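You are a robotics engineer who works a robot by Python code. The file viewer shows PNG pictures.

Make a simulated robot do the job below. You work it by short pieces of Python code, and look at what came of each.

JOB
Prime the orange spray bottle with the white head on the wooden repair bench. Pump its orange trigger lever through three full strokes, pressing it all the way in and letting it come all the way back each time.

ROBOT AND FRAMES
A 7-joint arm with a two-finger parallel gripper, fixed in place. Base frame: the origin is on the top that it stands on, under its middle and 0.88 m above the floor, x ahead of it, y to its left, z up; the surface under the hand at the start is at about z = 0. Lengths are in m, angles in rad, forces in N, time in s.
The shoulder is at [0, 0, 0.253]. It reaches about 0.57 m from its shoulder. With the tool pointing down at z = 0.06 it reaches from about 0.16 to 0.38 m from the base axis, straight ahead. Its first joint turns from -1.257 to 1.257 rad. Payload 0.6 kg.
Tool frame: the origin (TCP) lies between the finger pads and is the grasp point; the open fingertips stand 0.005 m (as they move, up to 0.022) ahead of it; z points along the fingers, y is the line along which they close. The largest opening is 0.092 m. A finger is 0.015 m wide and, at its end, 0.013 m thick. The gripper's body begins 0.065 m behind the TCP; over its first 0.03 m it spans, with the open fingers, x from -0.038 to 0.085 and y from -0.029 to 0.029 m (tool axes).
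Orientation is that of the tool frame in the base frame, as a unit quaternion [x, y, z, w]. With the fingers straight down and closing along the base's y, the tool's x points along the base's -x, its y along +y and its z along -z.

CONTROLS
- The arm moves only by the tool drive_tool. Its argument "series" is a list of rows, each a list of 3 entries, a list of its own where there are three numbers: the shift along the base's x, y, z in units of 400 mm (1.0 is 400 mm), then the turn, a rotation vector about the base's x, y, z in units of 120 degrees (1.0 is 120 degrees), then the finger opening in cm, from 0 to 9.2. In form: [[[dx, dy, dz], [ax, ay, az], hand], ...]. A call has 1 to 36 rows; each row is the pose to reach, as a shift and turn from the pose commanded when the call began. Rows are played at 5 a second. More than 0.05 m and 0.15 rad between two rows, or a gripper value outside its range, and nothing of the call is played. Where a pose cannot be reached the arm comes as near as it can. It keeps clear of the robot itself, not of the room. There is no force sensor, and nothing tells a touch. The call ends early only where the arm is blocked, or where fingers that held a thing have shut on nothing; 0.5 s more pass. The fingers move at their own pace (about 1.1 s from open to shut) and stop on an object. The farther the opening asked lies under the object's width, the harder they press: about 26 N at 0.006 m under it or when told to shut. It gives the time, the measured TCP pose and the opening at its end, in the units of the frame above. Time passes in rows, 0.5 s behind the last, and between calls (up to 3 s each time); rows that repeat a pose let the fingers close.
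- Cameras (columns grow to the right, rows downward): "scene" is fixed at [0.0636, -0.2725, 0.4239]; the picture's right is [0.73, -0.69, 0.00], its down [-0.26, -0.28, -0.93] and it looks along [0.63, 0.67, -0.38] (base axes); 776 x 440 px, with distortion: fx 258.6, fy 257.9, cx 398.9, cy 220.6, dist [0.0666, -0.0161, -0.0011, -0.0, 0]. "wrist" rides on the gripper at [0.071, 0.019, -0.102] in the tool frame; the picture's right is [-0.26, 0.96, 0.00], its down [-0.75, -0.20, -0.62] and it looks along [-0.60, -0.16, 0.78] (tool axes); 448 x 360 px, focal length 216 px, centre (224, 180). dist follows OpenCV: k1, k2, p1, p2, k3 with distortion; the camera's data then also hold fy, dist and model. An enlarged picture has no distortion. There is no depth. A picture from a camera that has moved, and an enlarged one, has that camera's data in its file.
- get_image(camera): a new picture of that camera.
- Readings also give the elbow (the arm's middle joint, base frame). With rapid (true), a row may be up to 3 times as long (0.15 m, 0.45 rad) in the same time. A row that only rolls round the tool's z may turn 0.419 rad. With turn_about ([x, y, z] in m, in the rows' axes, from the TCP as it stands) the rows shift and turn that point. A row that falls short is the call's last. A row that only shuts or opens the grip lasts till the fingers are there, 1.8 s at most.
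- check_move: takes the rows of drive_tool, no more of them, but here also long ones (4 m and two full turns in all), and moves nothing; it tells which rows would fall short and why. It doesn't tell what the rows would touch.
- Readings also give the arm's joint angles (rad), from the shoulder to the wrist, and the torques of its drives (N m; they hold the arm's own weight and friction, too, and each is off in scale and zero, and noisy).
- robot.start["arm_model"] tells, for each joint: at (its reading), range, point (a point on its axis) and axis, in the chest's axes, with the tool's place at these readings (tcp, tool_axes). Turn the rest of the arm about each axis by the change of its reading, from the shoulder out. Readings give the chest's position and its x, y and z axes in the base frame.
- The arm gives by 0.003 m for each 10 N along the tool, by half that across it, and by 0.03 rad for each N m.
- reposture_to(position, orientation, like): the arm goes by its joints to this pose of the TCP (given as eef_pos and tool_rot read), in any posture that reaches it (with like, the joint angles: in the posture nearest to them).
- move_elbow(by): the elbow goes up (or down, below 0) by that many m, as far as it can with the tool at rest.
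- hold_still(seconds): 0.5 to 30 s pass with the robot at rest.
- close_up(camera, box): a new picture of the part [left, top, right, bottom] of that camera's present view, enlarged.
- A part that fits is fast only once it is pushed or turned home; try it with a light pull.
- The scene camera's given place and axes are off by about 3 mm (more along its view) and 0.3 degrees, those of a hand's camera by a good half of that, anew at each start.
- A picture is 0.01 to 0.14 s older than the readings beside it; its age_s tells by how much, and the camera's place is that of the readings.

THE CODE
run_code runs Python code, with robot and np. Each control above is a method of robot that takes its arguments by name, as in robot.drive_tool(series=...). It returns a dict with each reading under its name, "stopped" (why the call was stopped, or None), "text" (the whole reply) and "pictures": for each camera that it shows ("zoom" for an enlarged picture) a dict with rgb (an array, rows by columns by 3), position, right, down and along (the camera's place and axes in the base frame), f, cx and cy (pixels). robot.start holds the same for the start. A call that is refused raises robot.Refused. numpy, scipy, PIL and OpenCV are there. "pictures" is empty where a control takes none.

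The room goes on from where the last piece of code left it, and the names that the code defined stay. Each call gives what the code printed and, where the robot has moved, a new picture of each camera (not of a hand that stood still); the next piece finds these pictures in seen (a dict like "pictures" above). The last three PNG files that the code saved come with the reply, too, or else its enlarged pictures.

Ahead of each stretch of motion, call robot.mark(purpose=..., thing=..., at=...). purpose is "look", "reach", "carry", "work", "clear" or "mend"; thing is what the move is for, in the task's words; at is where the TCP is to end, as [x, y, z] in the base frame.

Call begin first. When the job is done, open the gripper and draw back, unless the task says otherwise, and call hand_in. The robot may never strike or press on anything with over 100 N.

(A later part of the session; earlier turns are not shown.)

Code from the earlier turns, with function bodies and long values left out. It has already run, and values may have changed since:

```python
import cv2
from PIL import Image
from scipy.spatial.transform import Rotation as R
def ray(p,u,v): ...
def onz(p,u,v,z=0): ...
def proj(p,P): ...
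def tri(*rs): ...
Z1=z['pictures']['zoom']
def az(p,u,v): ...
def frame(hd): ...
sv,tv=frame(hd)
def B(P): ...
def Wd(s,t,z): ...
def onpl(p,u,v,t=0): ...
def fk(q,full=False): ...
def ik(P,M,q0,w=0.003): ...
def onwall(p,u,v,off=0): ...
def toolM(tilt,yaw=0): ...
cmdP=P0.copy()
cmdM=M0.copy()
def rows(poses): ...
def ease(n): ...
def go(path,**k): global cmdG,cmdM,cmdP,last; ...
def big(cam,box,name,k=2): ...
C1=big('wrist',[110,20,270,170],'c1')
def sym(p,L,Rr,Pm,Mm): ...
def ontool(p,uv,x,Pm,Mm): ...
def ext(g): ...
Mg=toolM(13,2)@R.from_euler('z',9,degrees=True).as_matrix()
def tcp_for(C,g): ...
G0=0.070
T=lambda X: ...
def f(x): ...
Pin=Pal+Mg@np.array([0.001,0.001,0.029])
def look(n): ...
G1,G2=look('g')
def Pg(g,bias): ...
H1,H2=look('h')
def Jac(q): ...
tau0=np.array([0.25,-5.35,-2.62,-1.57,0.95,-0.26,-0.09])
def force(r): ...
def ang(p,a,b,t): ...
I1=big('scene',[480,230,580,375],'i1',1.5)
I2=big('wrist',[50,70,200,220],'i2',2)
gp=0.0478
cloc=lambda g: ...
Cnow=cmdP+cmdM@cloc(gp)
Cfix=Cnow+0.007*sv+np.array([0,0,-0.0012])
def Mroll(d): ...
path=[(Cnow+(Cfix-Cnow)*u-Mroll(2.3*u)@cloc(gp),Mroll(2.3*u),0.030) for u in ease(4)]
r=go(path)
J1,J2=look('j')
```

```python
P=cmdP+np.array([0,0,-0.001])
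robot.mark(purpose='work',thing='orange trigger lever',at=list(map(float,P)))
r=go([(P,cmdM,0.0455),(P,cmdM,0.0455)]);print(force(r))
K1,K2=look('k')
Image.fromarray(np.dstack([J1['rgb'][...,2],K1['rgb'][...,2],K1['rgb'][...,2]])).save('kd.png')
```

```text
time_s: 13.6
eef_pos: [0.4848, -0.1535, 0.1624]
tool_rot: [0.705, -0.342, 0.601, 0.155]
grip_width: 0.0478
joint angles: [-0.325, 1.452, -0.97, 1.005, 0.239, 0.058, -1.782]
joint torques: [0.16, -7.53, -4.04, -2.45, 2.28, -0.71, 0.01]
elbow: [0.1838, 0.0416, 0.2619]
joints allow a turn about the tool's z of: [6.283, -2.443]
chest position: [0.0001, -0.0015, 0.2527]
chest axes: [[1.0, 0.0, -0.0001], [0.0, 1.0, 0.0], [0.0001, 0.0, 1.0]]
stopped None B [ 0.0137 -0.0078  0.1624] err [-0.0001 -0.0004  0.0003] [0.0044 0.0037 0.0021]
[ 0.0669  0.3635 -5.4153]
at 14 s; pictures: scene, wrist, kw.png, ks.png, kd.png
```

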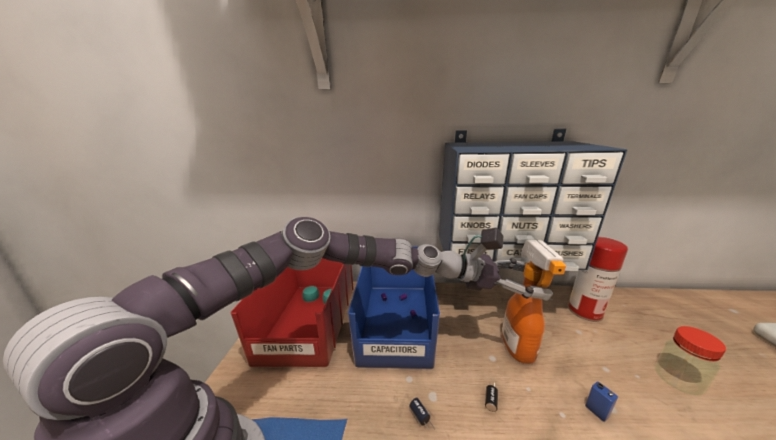

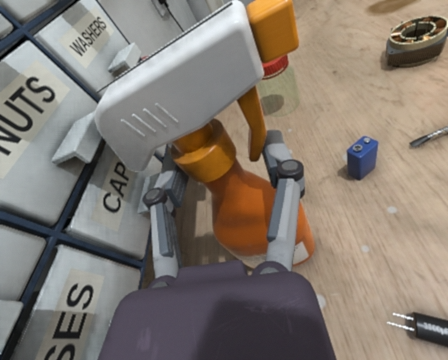

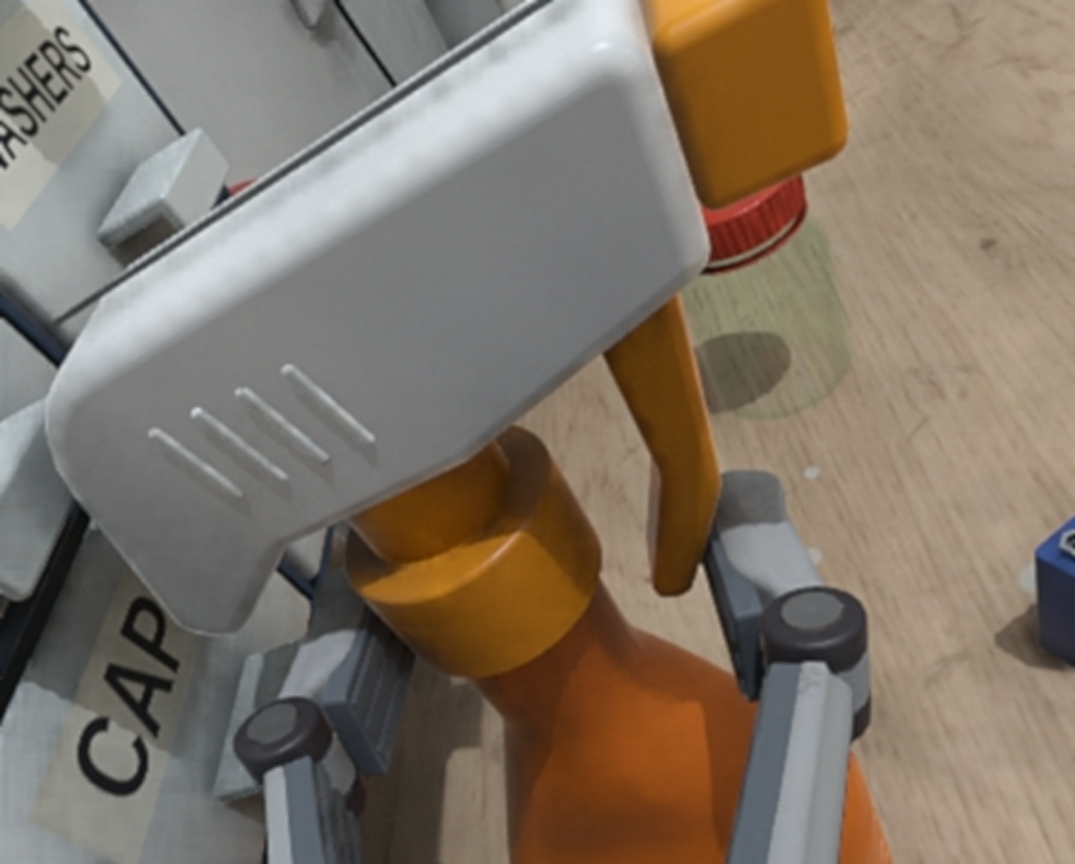

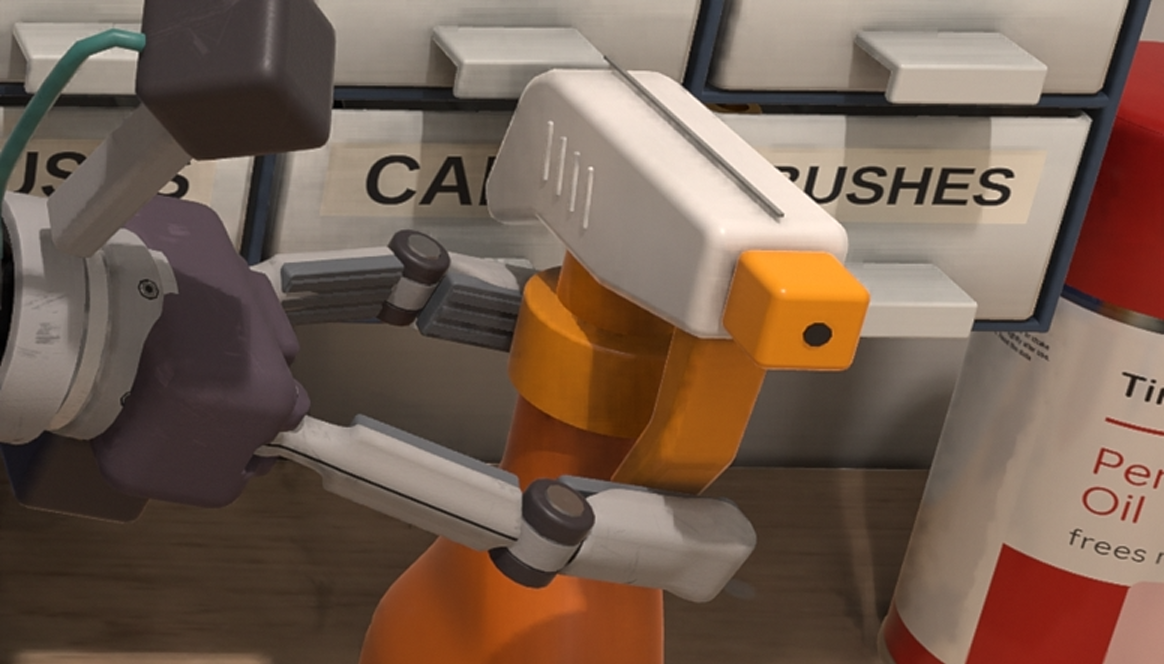

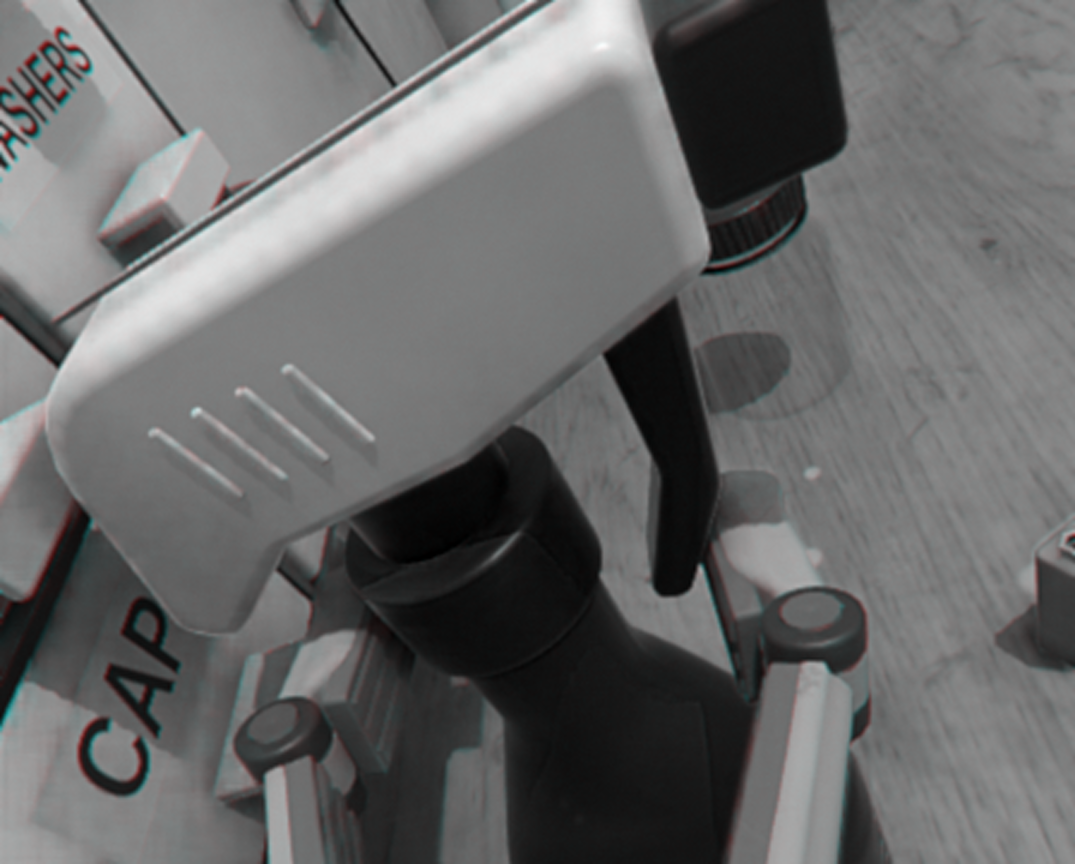

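```python
Cw=Cfix+np.array([0,0,-0.001]);GO=0.069
def pose(g):
    g=max(g,gp)
    M=Mroll(np.clip(2.3*(0.062-g)/(0.062-gp),0,2.3))
    C=Cw-sv*0.002*np.clip((g-0.060)/(GO-0.060),0,1)
    return C-M@cloc(g),M
def stroke(gs,g_prev):
    out=[]
    for g in gs:
        out.append((*pose((max(g,gp)+max(g_prev,gp))/2),g));g_prev=g
    return out
rel=[0.0510,0.0546,0.0582,0.0618,0.0654,GO,GO]
path=stroke(rel,gp)
robot.mark(purpose='work',thing='orange trigger lever',at=list(map(float,path[-1][0])))
r=go(path);print(force(r))
L1,L2=look('l')
```

```text
time_s: 15.9
eef_pos: [0.4811, -0.1622, 0.1601]
tool_rot: [0.709, -0.331, 0.599, 0.17]
grip_width: 0.0693
joint angles: [-0.311, 1.463, -0.986, 1.018, 0.23, 0.038, -1.803]
joint torques: [0.65, -4.94, -2.42, -1.12, 1.0, -0.06, -0.04]
elbow: [0.188, 0.0402, 0.2616]
joints allow a turn about the tool's z of: [6.283, -2.443]
chest position: [0.0001, -0.0015, 0.2527]
chest axes: [[1.0, 0.0, 0.0], [0.0, 1.0, 0.0], [0.0, 0.0, 1.0]]
stopped None B [ 0.0226 -0.0046  0.1601] err [-0.0014  0.0004 -0.0002] [ 0.0021 -0.0023  0.0016]
[-1.086   0.5033  0.6572]
at 16 s; pictures: scene, wrist, lw.png, ls.png
```

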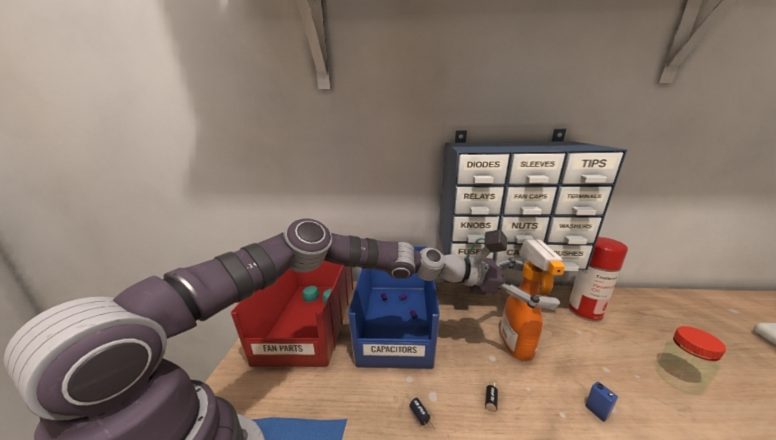

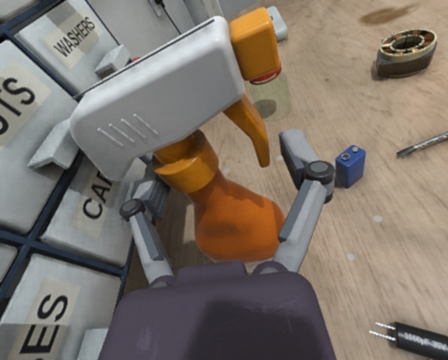

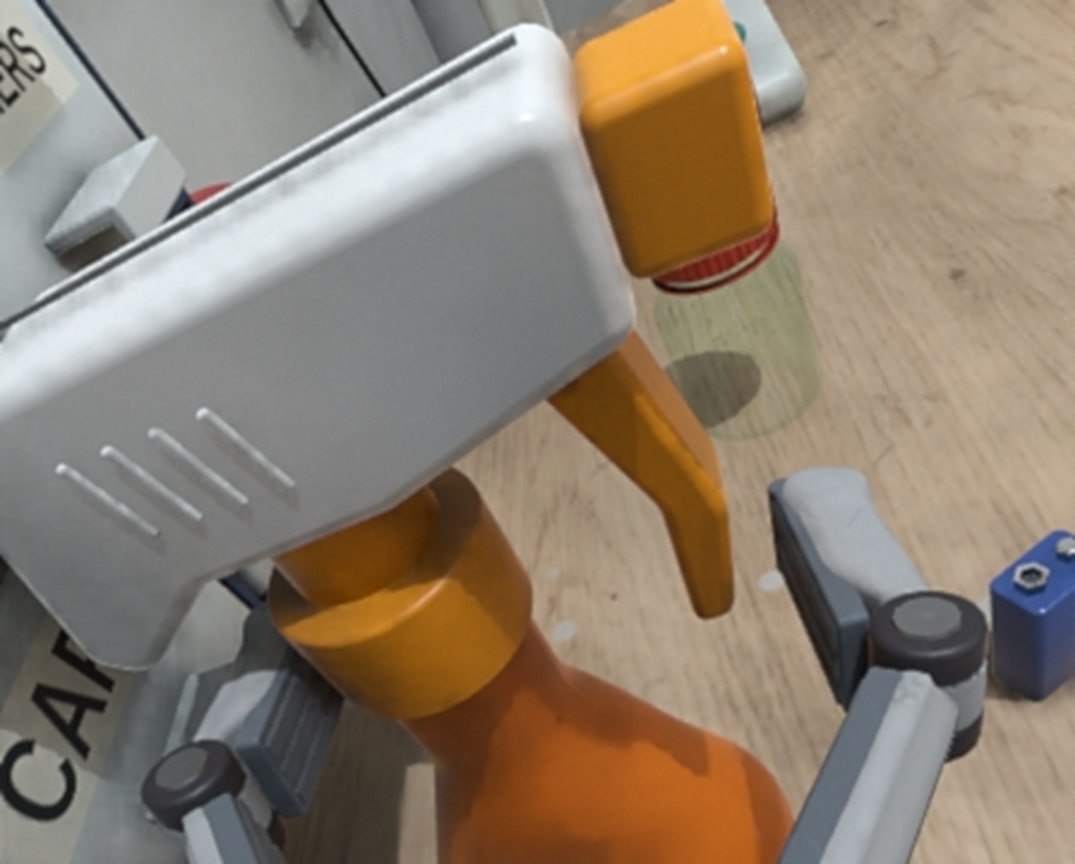

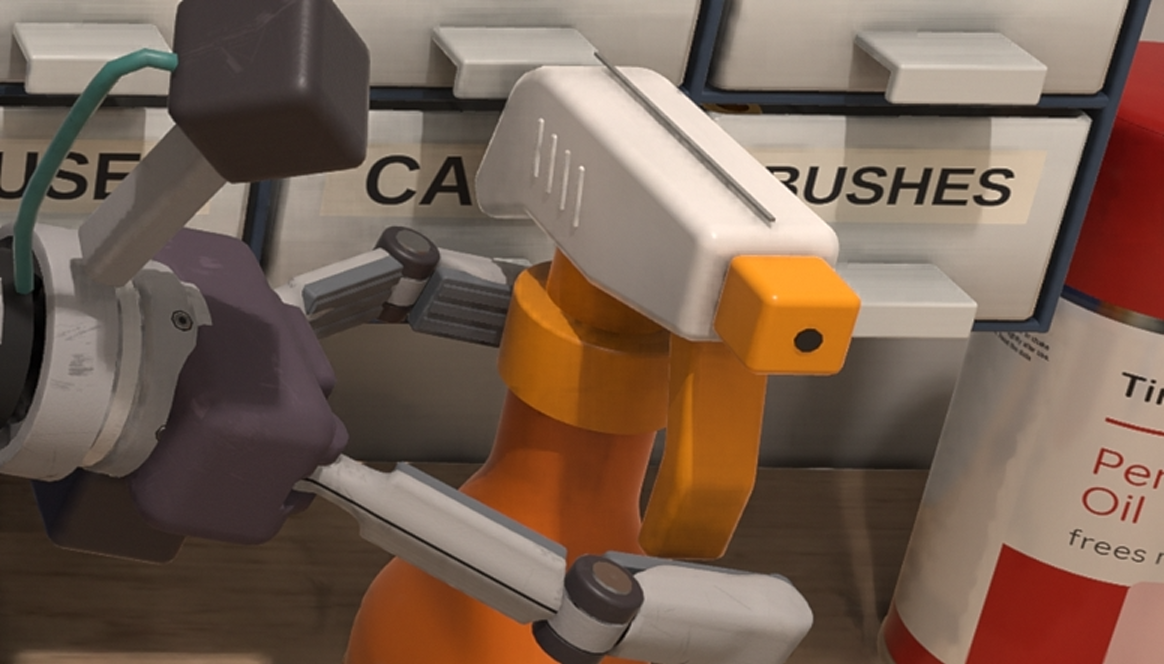

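```python
print('head edge',ang(L1,(385,511),(628,341),-0.0125)[0],'upper',ang(L1,(548,402),(661,508),-0.0085)[0],'lower',ang(L1,(661,508),(695,613),-0.0085)[0])
for n,a,b,t in [('hole',(793,314),(808,340),-0.001),('stripe b',(584,44),(595,53),0),('stripe f',(757,198),(773,219),0)]:
    print(n,onpl(G2,*a,t),onpl(L2,*b,t-0.001))
L3=big('scene',[470,225,600,370],'l3',1)
Image.fromarray(cv2.resize(np.dstack([Z1['rgb'][...,2],L3['rgb'][...,2],L3['rgb'][...,2]])[:,200:600],None,fx=2.2,fy=2.2,interpolation=cv2.INTER_CUBIC)).save('ld.png')
```

```text
head edge 13.5 upper -72.0 lower -94.5
hole [ 0.0565 -0.001   0.2119] [ 0.0631 -0.002   0.2111]
stripe b [-0.0241 -0.      0.223 ] [-0.0179 -0.001   0.2241]
stripe f [0.0387 0.     0.2239] [ 0.0456 -0.001   0.2238]
at 16 s; pictures: l3.png, ld.png
```

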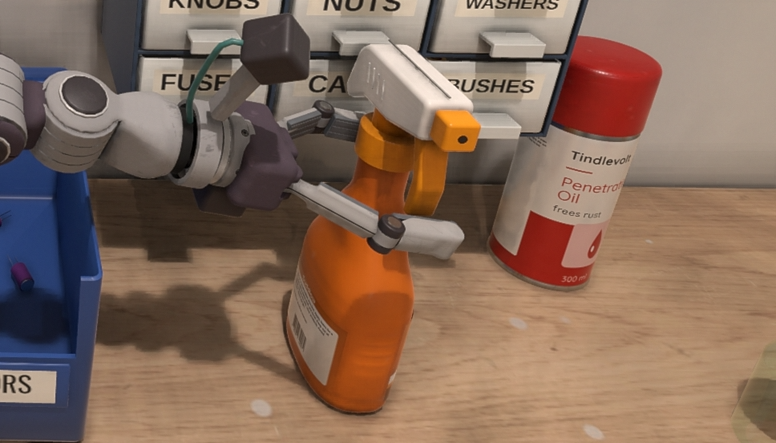

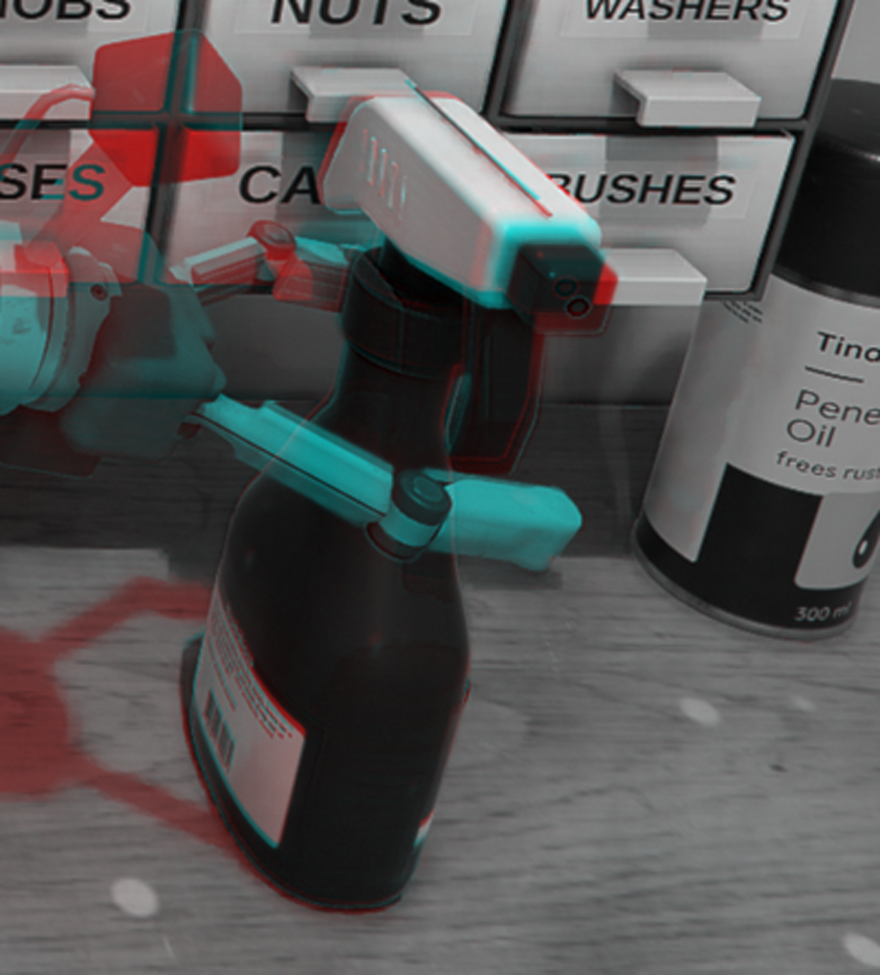

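```python
prs=[0.0654,0.0618,0.0582,0.0546,0.0510,0.0465,0.040,0.040]
path=stroke(prs,GO)
robot.mark(purpose='work',thing='orange trigger lever',at=list(map(float,path[-1][0])))
r=go(path);print(force(r))
N1,N2=look('n')
```

```text
time_s: 18.5
eef_pos: [0.4846, -0.154, 0.1612]
tool_rot: [0.705, -0.341, 0.602, 0.156]
grip_width: 0.0477
joint angles: [-0.323, 1.454, -0.972, 1.004, 0.237, 0.058, -1.782]
joint torques: [-0.34, -8.33, -4.46, -1.85, 2.17, -0.66, -0.04]
elbow: [0.1853, 0.0444, 0.2621]
joints allow a turn about the tool's z of: [6.283, -2.443]
chest position: [0.0001, -0.0015, 0.2527]
chest axes: [[1.0, 0.0, -0.0001], [0.0, 1.0, 0.0], [0.0001, 0.0, 1.0]]
stopped None B [ 0.0142 -0.0076  0.1612] err [-0.0003 -0.0009 -0.0009] [0.0011 0.0033 0.0026]
[-2.3528  7.6534 -8.1084]
at 19 s; pictures: scene, wrist, nw.png, ns.png
```

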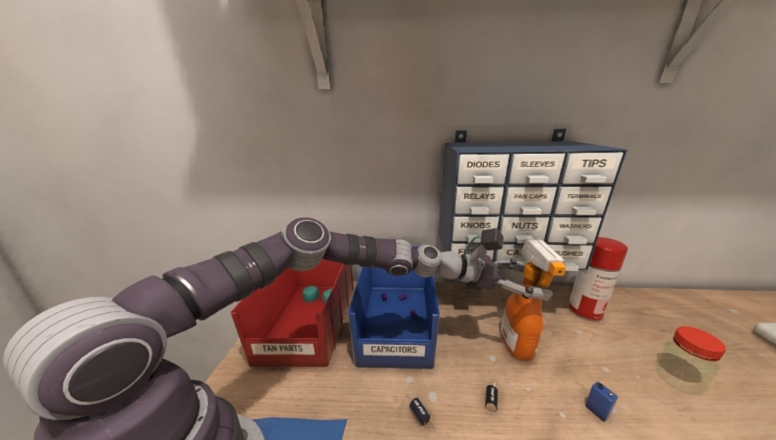

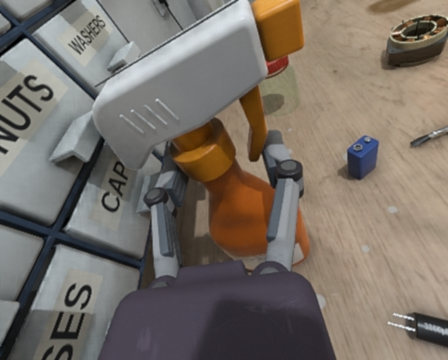

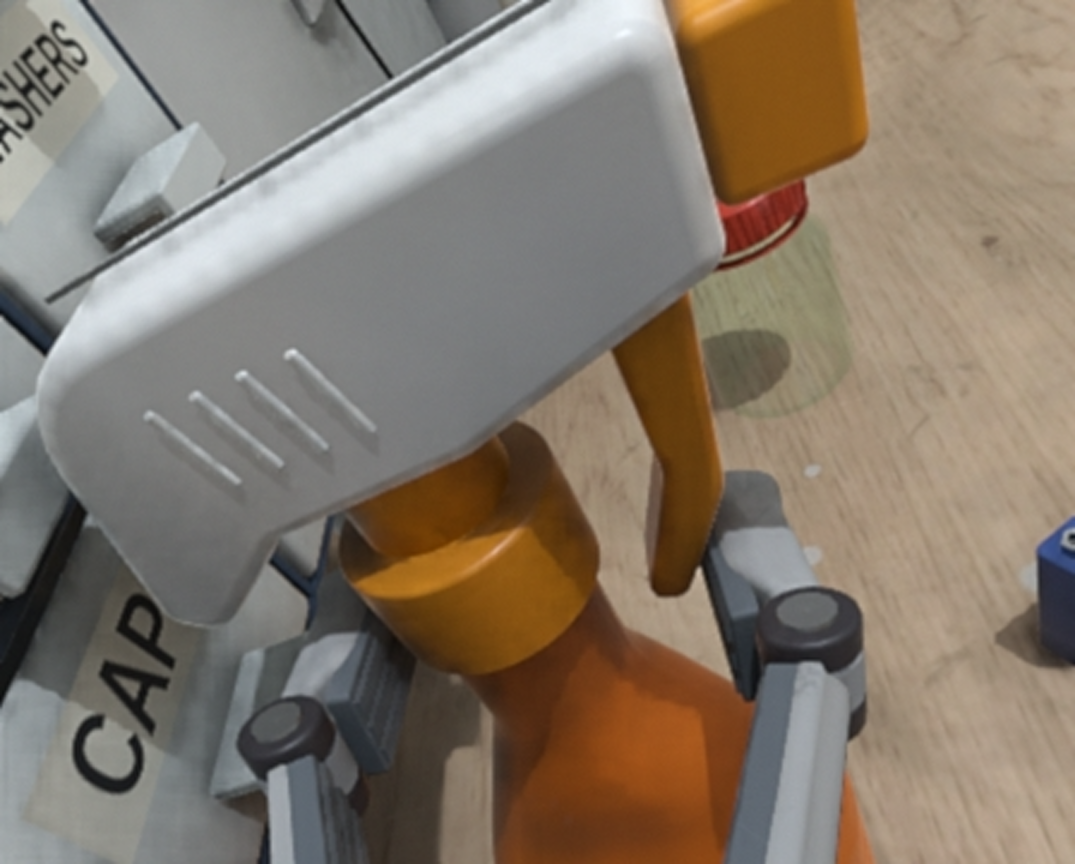

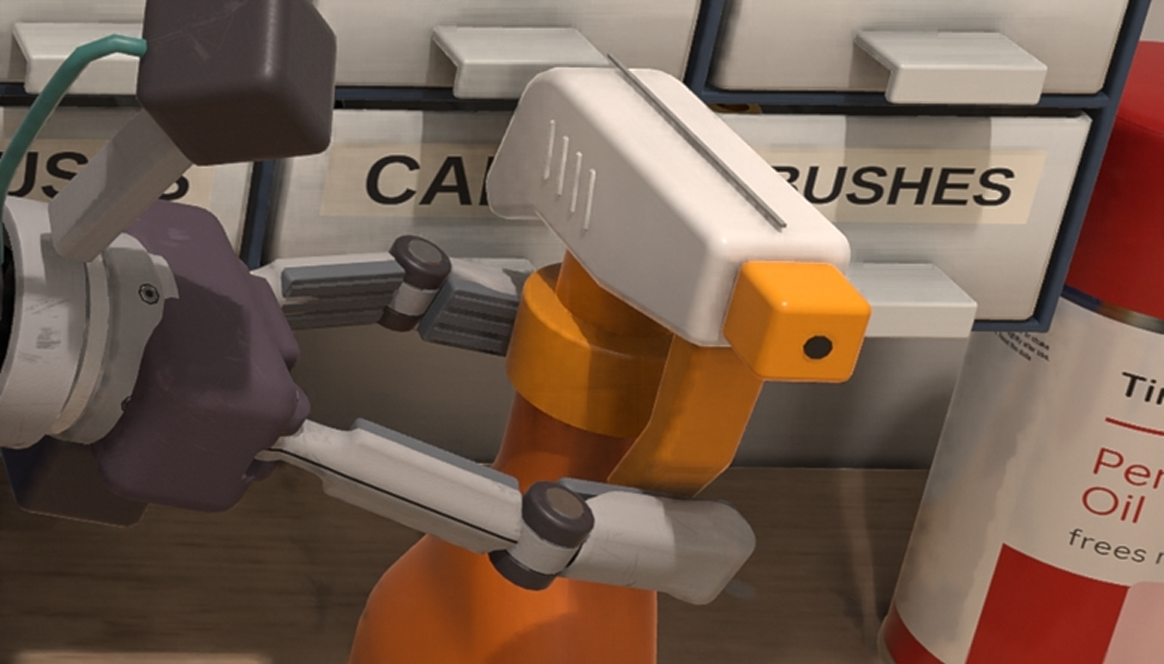

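```python
print('head edge',ang(N1,(468,450),(717,266),-0.0125)[0],'upper',ang(N1,(612,350),(662,476),-0.0085)[0],'lower',ang(N1,(662,476),(653,589),-0.0085)[0])
for n,a,b,t in [('hole',(793,314),(817,347),-0.001),('stripe b',(584,44),(609,55),0),('stripe f',(757,198),(783,226),0)]:
    print(n,onpl(G2,*a,t),onpl(N2,*b,t-0.001))
L3=big('scene',[470,225,600,370],'l3',1)
Image.fromarray(cv2.resize(np.dstack([Z1['rgb'][...,2],L3['rgb'][...,2],L3['rgb'][...,2]])[:,200:600],None,fx=2.2,fy=2.2,interpolation=cv2.INTER_CUBIC)).save('ld.png')
```

```text
head edge 12.7 upper -93.4 lower -113.7
hole [ 0.0565 -0.001   0.2119] [ 0.0656 -0.002   0.2113]
stripe b [-0.0241 -0.      0.223 ] [-0.013 -0.001  0.226]
stripe f [0.0387 0.     0.2239] [ 0.0485 -0.001   0.2241]
at 19 s; pictures: l3.png, ld.png
```

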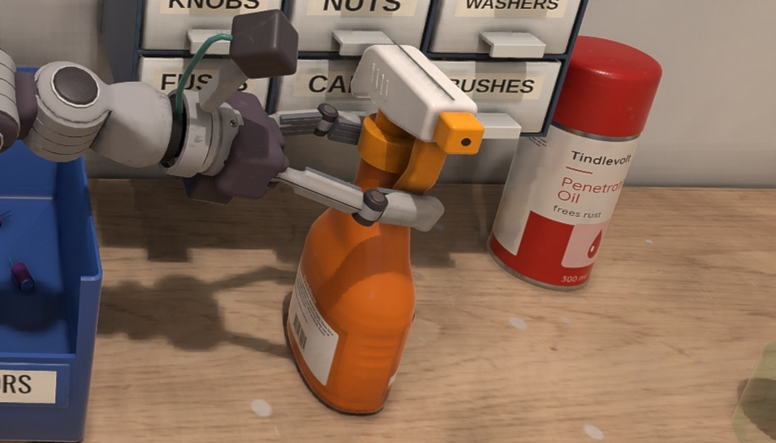

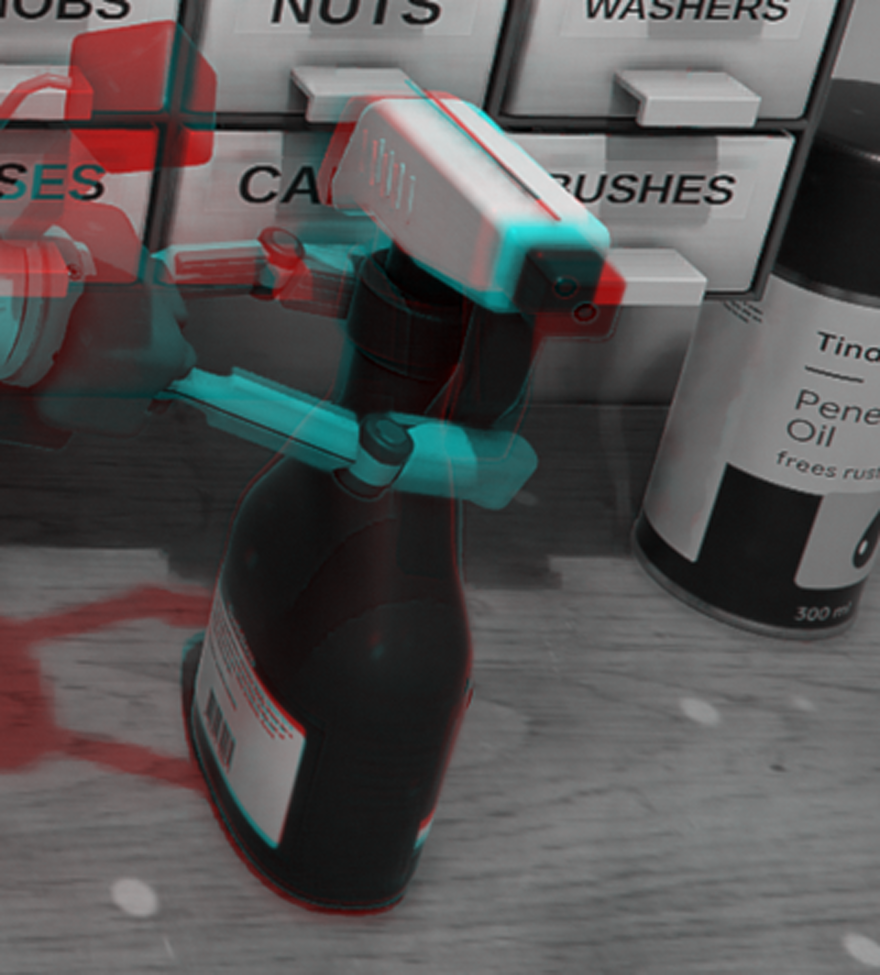

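```python
def pose2(g,Cp,Co,rp,ro):
    g=max(g,gp);u=np.clip((0.062-g)/(0.062-gp),0,1)
    M=Mroll(ro+(rp-ro)*u)
    C=Co+(Cp-Co)*u-sv*0.002*np.clip((g-0.060)/(GO-0.060),0,1)
    return C-M@cloc(g),M
def stroke2(gs,g_prev,*a):
    out=[]
    for g in gs:
        out.append((*pose2((max(g,gp)+max(g_prev,gp))/2,*a),g));g_prev=g
    return out
Cw2=Cw-0.0045*sv
path=stroke2(rel,gp,Cw,Cw2,2.3,-1.2)
robot.mark(purpose='work',thing='orange trigger lever',at=list(map(float,path[-1][0])))
r=go(path);print(force(r))
Q1,Q2=look('q')
L3=big('scene',[470,225,600,370],'l3',1)
Image.fromarray(cv2.resize(np.dstack([Z1['rgb'][...,2],L3['rgb'][...,2],L3['rgb'][...,2]])[:,200:600],None,fx=2.2,fy=2.2,interpolation=cv2.INTER_CUBIC)).save('l3.png')
```

```text
time_s: 20.9
eef_pos: [0.4853, -0.1593, 0.1602]
tool_rot: [0.713, -0.323, 0.596, 0.18]
grip_width: 0.0694
joint angles: [-0.305, 1.478, -0.998, 0.967, 0.227, 0.084, -1.822]
joint torques: [0.17, -5.42, -2.31, -1.51, 1.13, -0.28, -0.02]
elbow: [0.1852, 0.0421, 0.2582]
joints allow a turn about the tool's z of: [6.283, -2.443]
chest position: [0.0001, -0.0015, 0.2527]
chest axes: [[1.0, 0.0, 0.0], [0.0, 1.0, 0.0], [0.0, 0.0, 1.0]]
stopped None B [ 0.0176 -0.0035  0.1602] err [-0.0001  0.0002 -0.0008] [-0.003   0.0018  0.0026]
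[-0.3085  1.3038 -0.1748]
at 21 s; pictures: scene, wrist, qw.png, qs.png, l3.png
```

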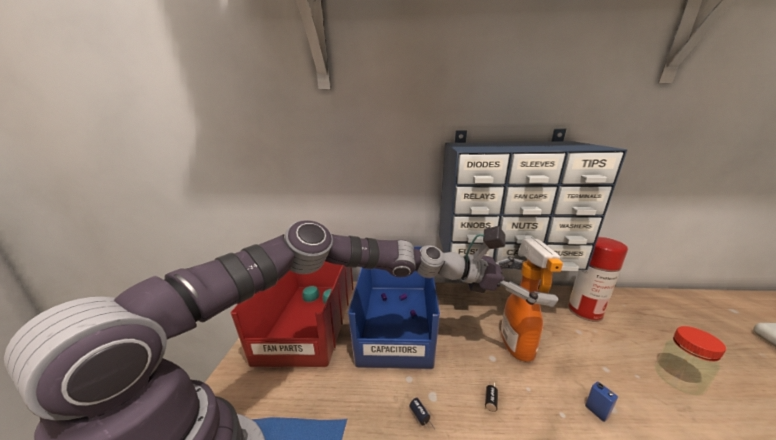

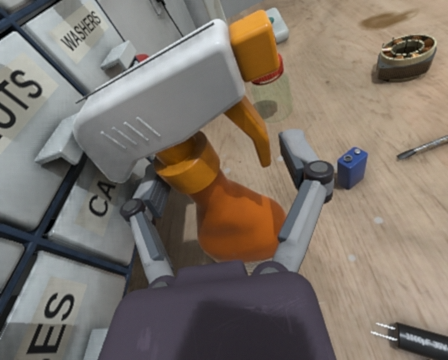

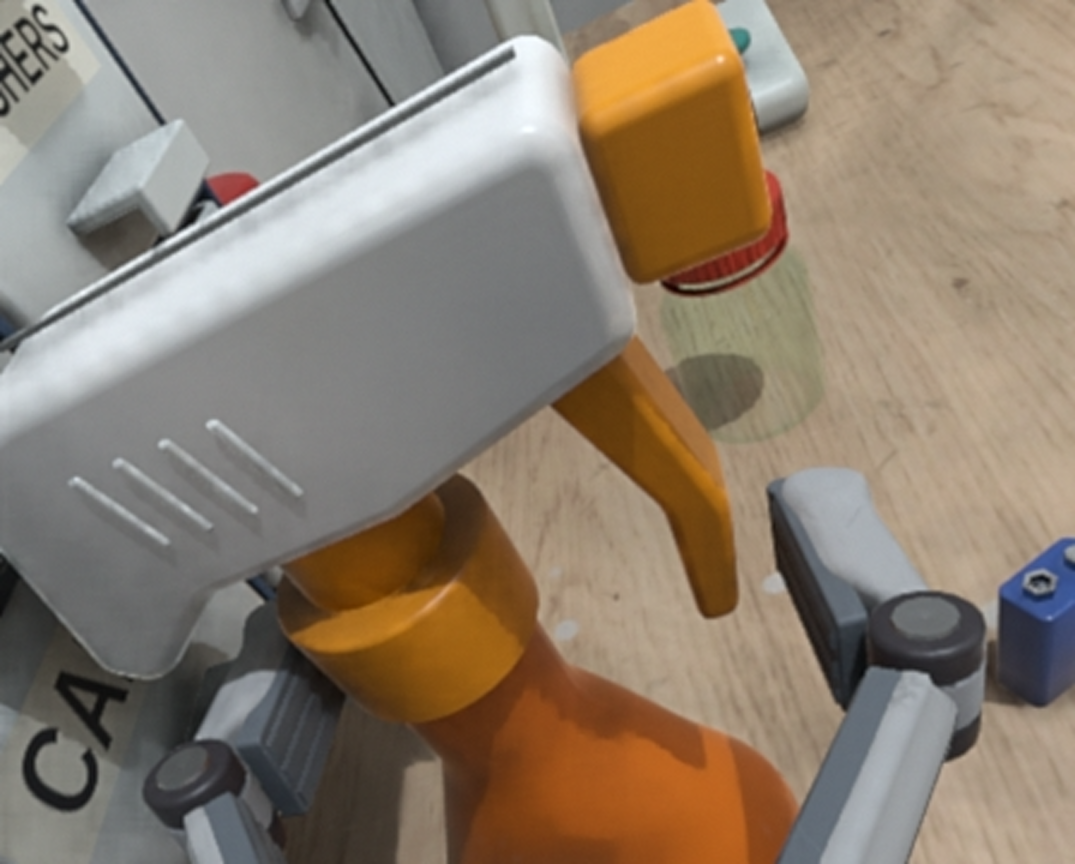

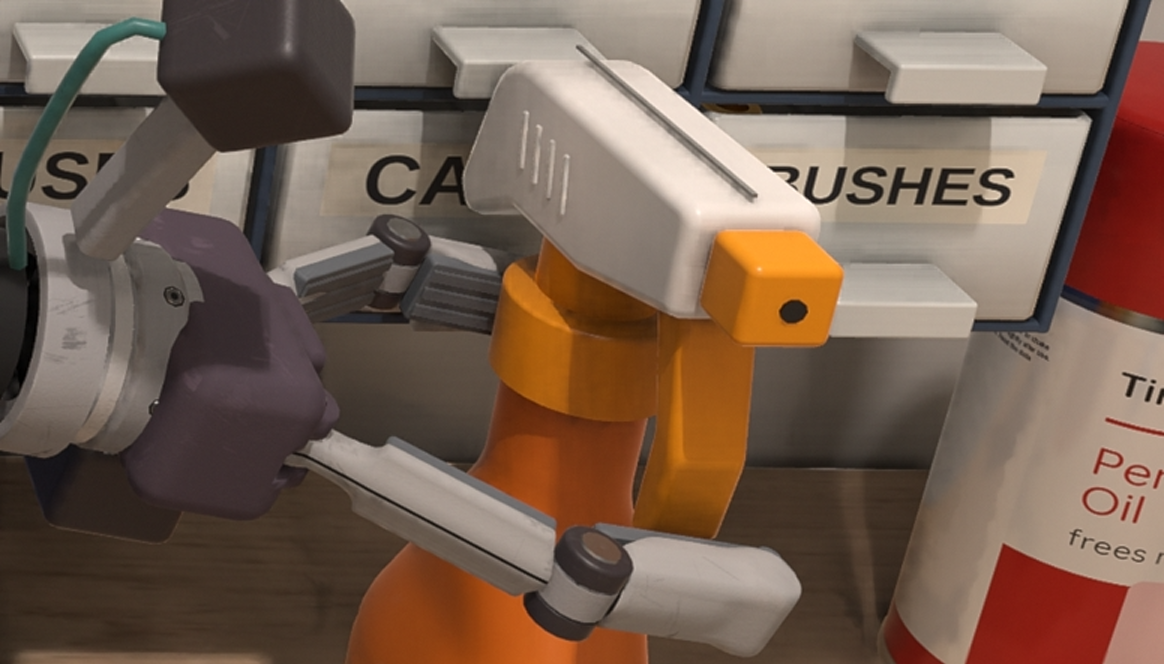

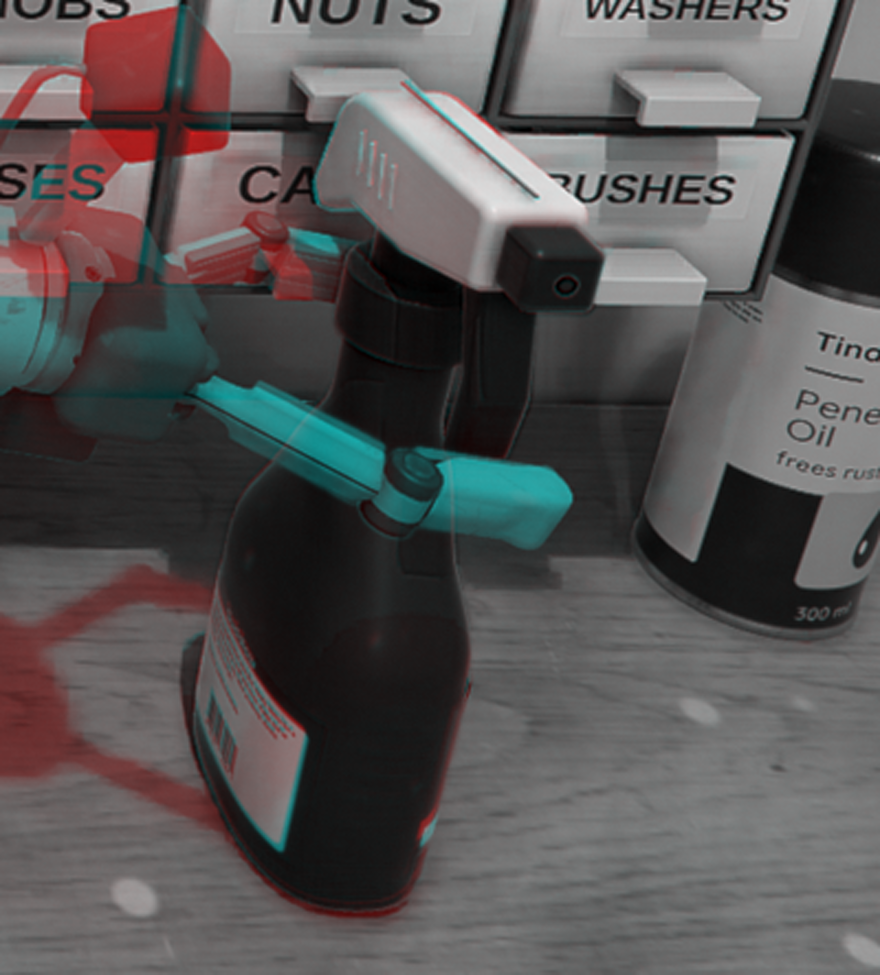

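```python
print('head edge',ang(Q1,(390,516),(629,345),-0.012)[0],'upper',ang(Q1,(553,405),(665,511),-0.008)[0],'lower',ang(Q1,(665,511),(701,613),-0.008)[0])
Q3,Q4=look('q2')
Image.fromarray(np.dstack([Q1['rgb'][...,2],Q3['rgb'][...,2],Q3['rgb'][...,2]])).save('qd.png')
```

```text
head edge 15.7 upper -70.7 lower -91.8
at 21 s; pictures: q2w.png, q2s.png, qd.png
```

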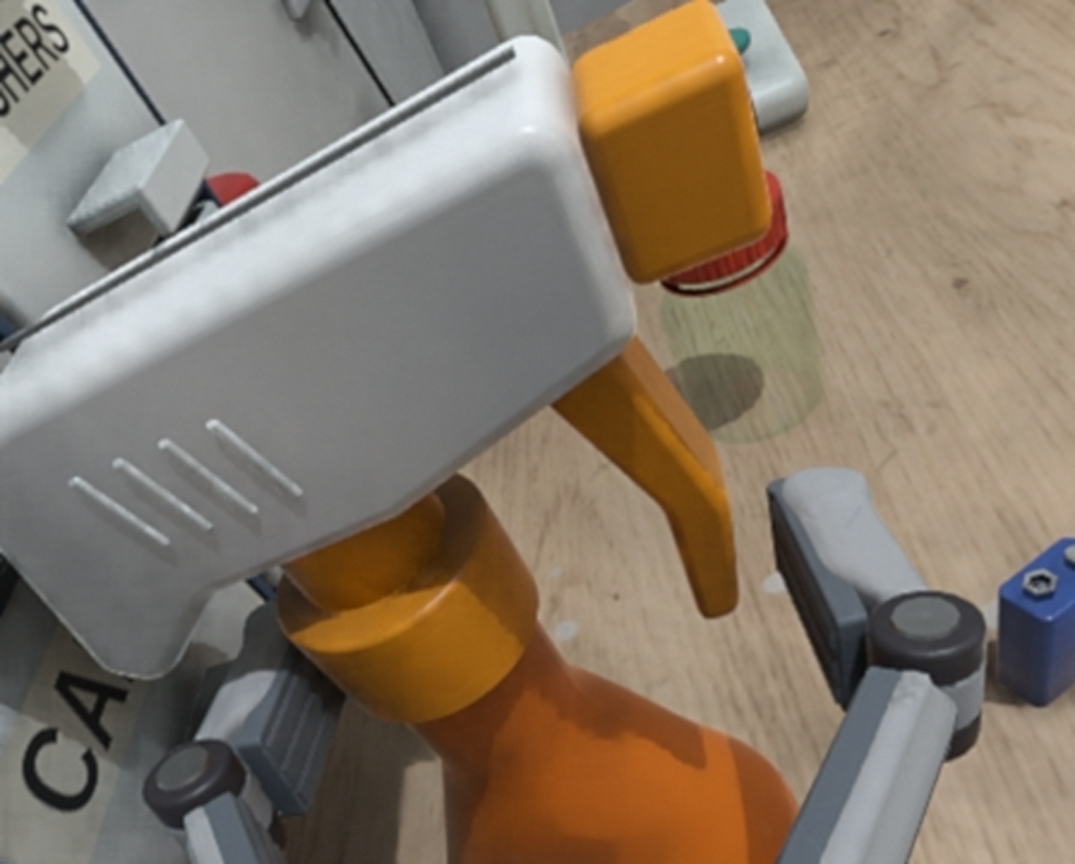

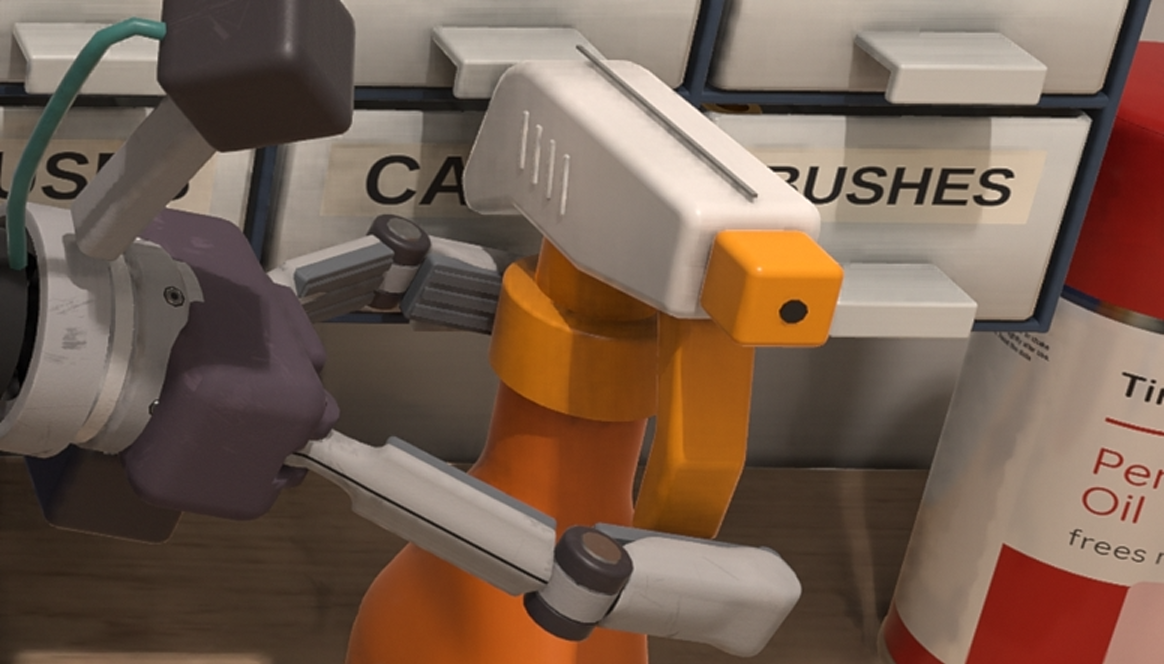

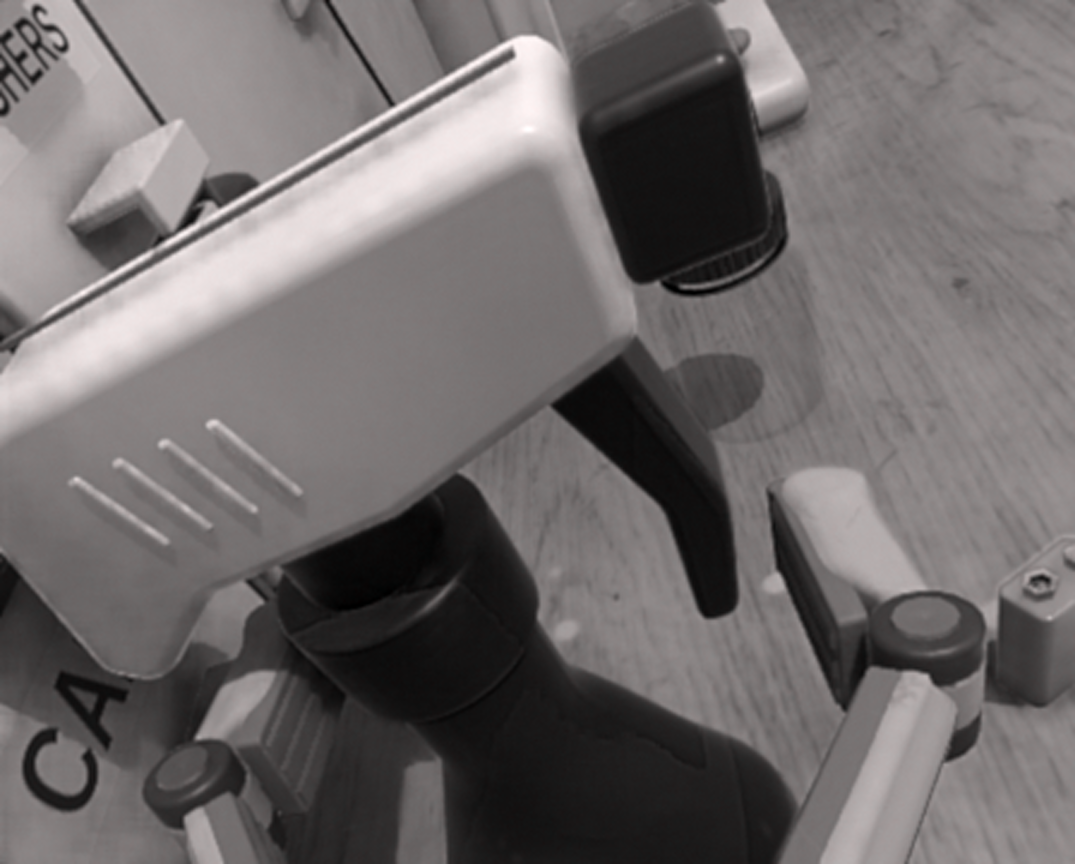

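```python
Cp3=Cw2+0.001*sv
path=stroke2(prs,GO,Cp3,Cw2,1.2,-1.2)
robot.mark(purpose='work',thing='orange trigger lever',at=list(map(float,path[-1][0])))
r=go(path);print(force(r))
U1,U2=look('u')
L3=big('scene',[470,225,600,370],'l3',1)
Image.fromarray(cv2.resize(np.dstack([Z1['rgb'][...,2],L3['rgb'][...,2],L3['rgb'][...,2]])[:,200:600],None,fx=2.2,fy=2.2,interpolation=cv2.INTER_CUBIC)).save('l3.png')
```

```text
time_s: 23.1
eef_pos: [0.4867, -0.1508, 0.1605]
tool_rot: [0.707, -0.337, 0.6, 0.164]
grip_width: 0.048
joint angles: [-0.321, 1.47, -0.979, 0.965, 0.241, 0.093, -1.792]
joint torques: [-0.29, -8.21, -3.85, -1.9, 2.05, -0.7, 0.02]
elbow: [0.1838, 0.042, 0.2593]
joints allow a turn about the tool's z of: [6.283, -2.443]
chest position: [0.0001, -0.0015, 0.2527]
chest axes: [[1.0, 0.0, -0.0001], [0.0, 1.0, 0.0], [0.0001, 0.0, 1.0]]
stopped None B [ 0.0105 -0.0083  0.1605] err [-0.0005 -0.0002 -0.002 ] [ 0.0011  0.0021 -0.0007]
[-1.7191  6.3919 -7.0191]
at 23 s; pictures: scene, wrist, uw.png, us.png, l3.png
```

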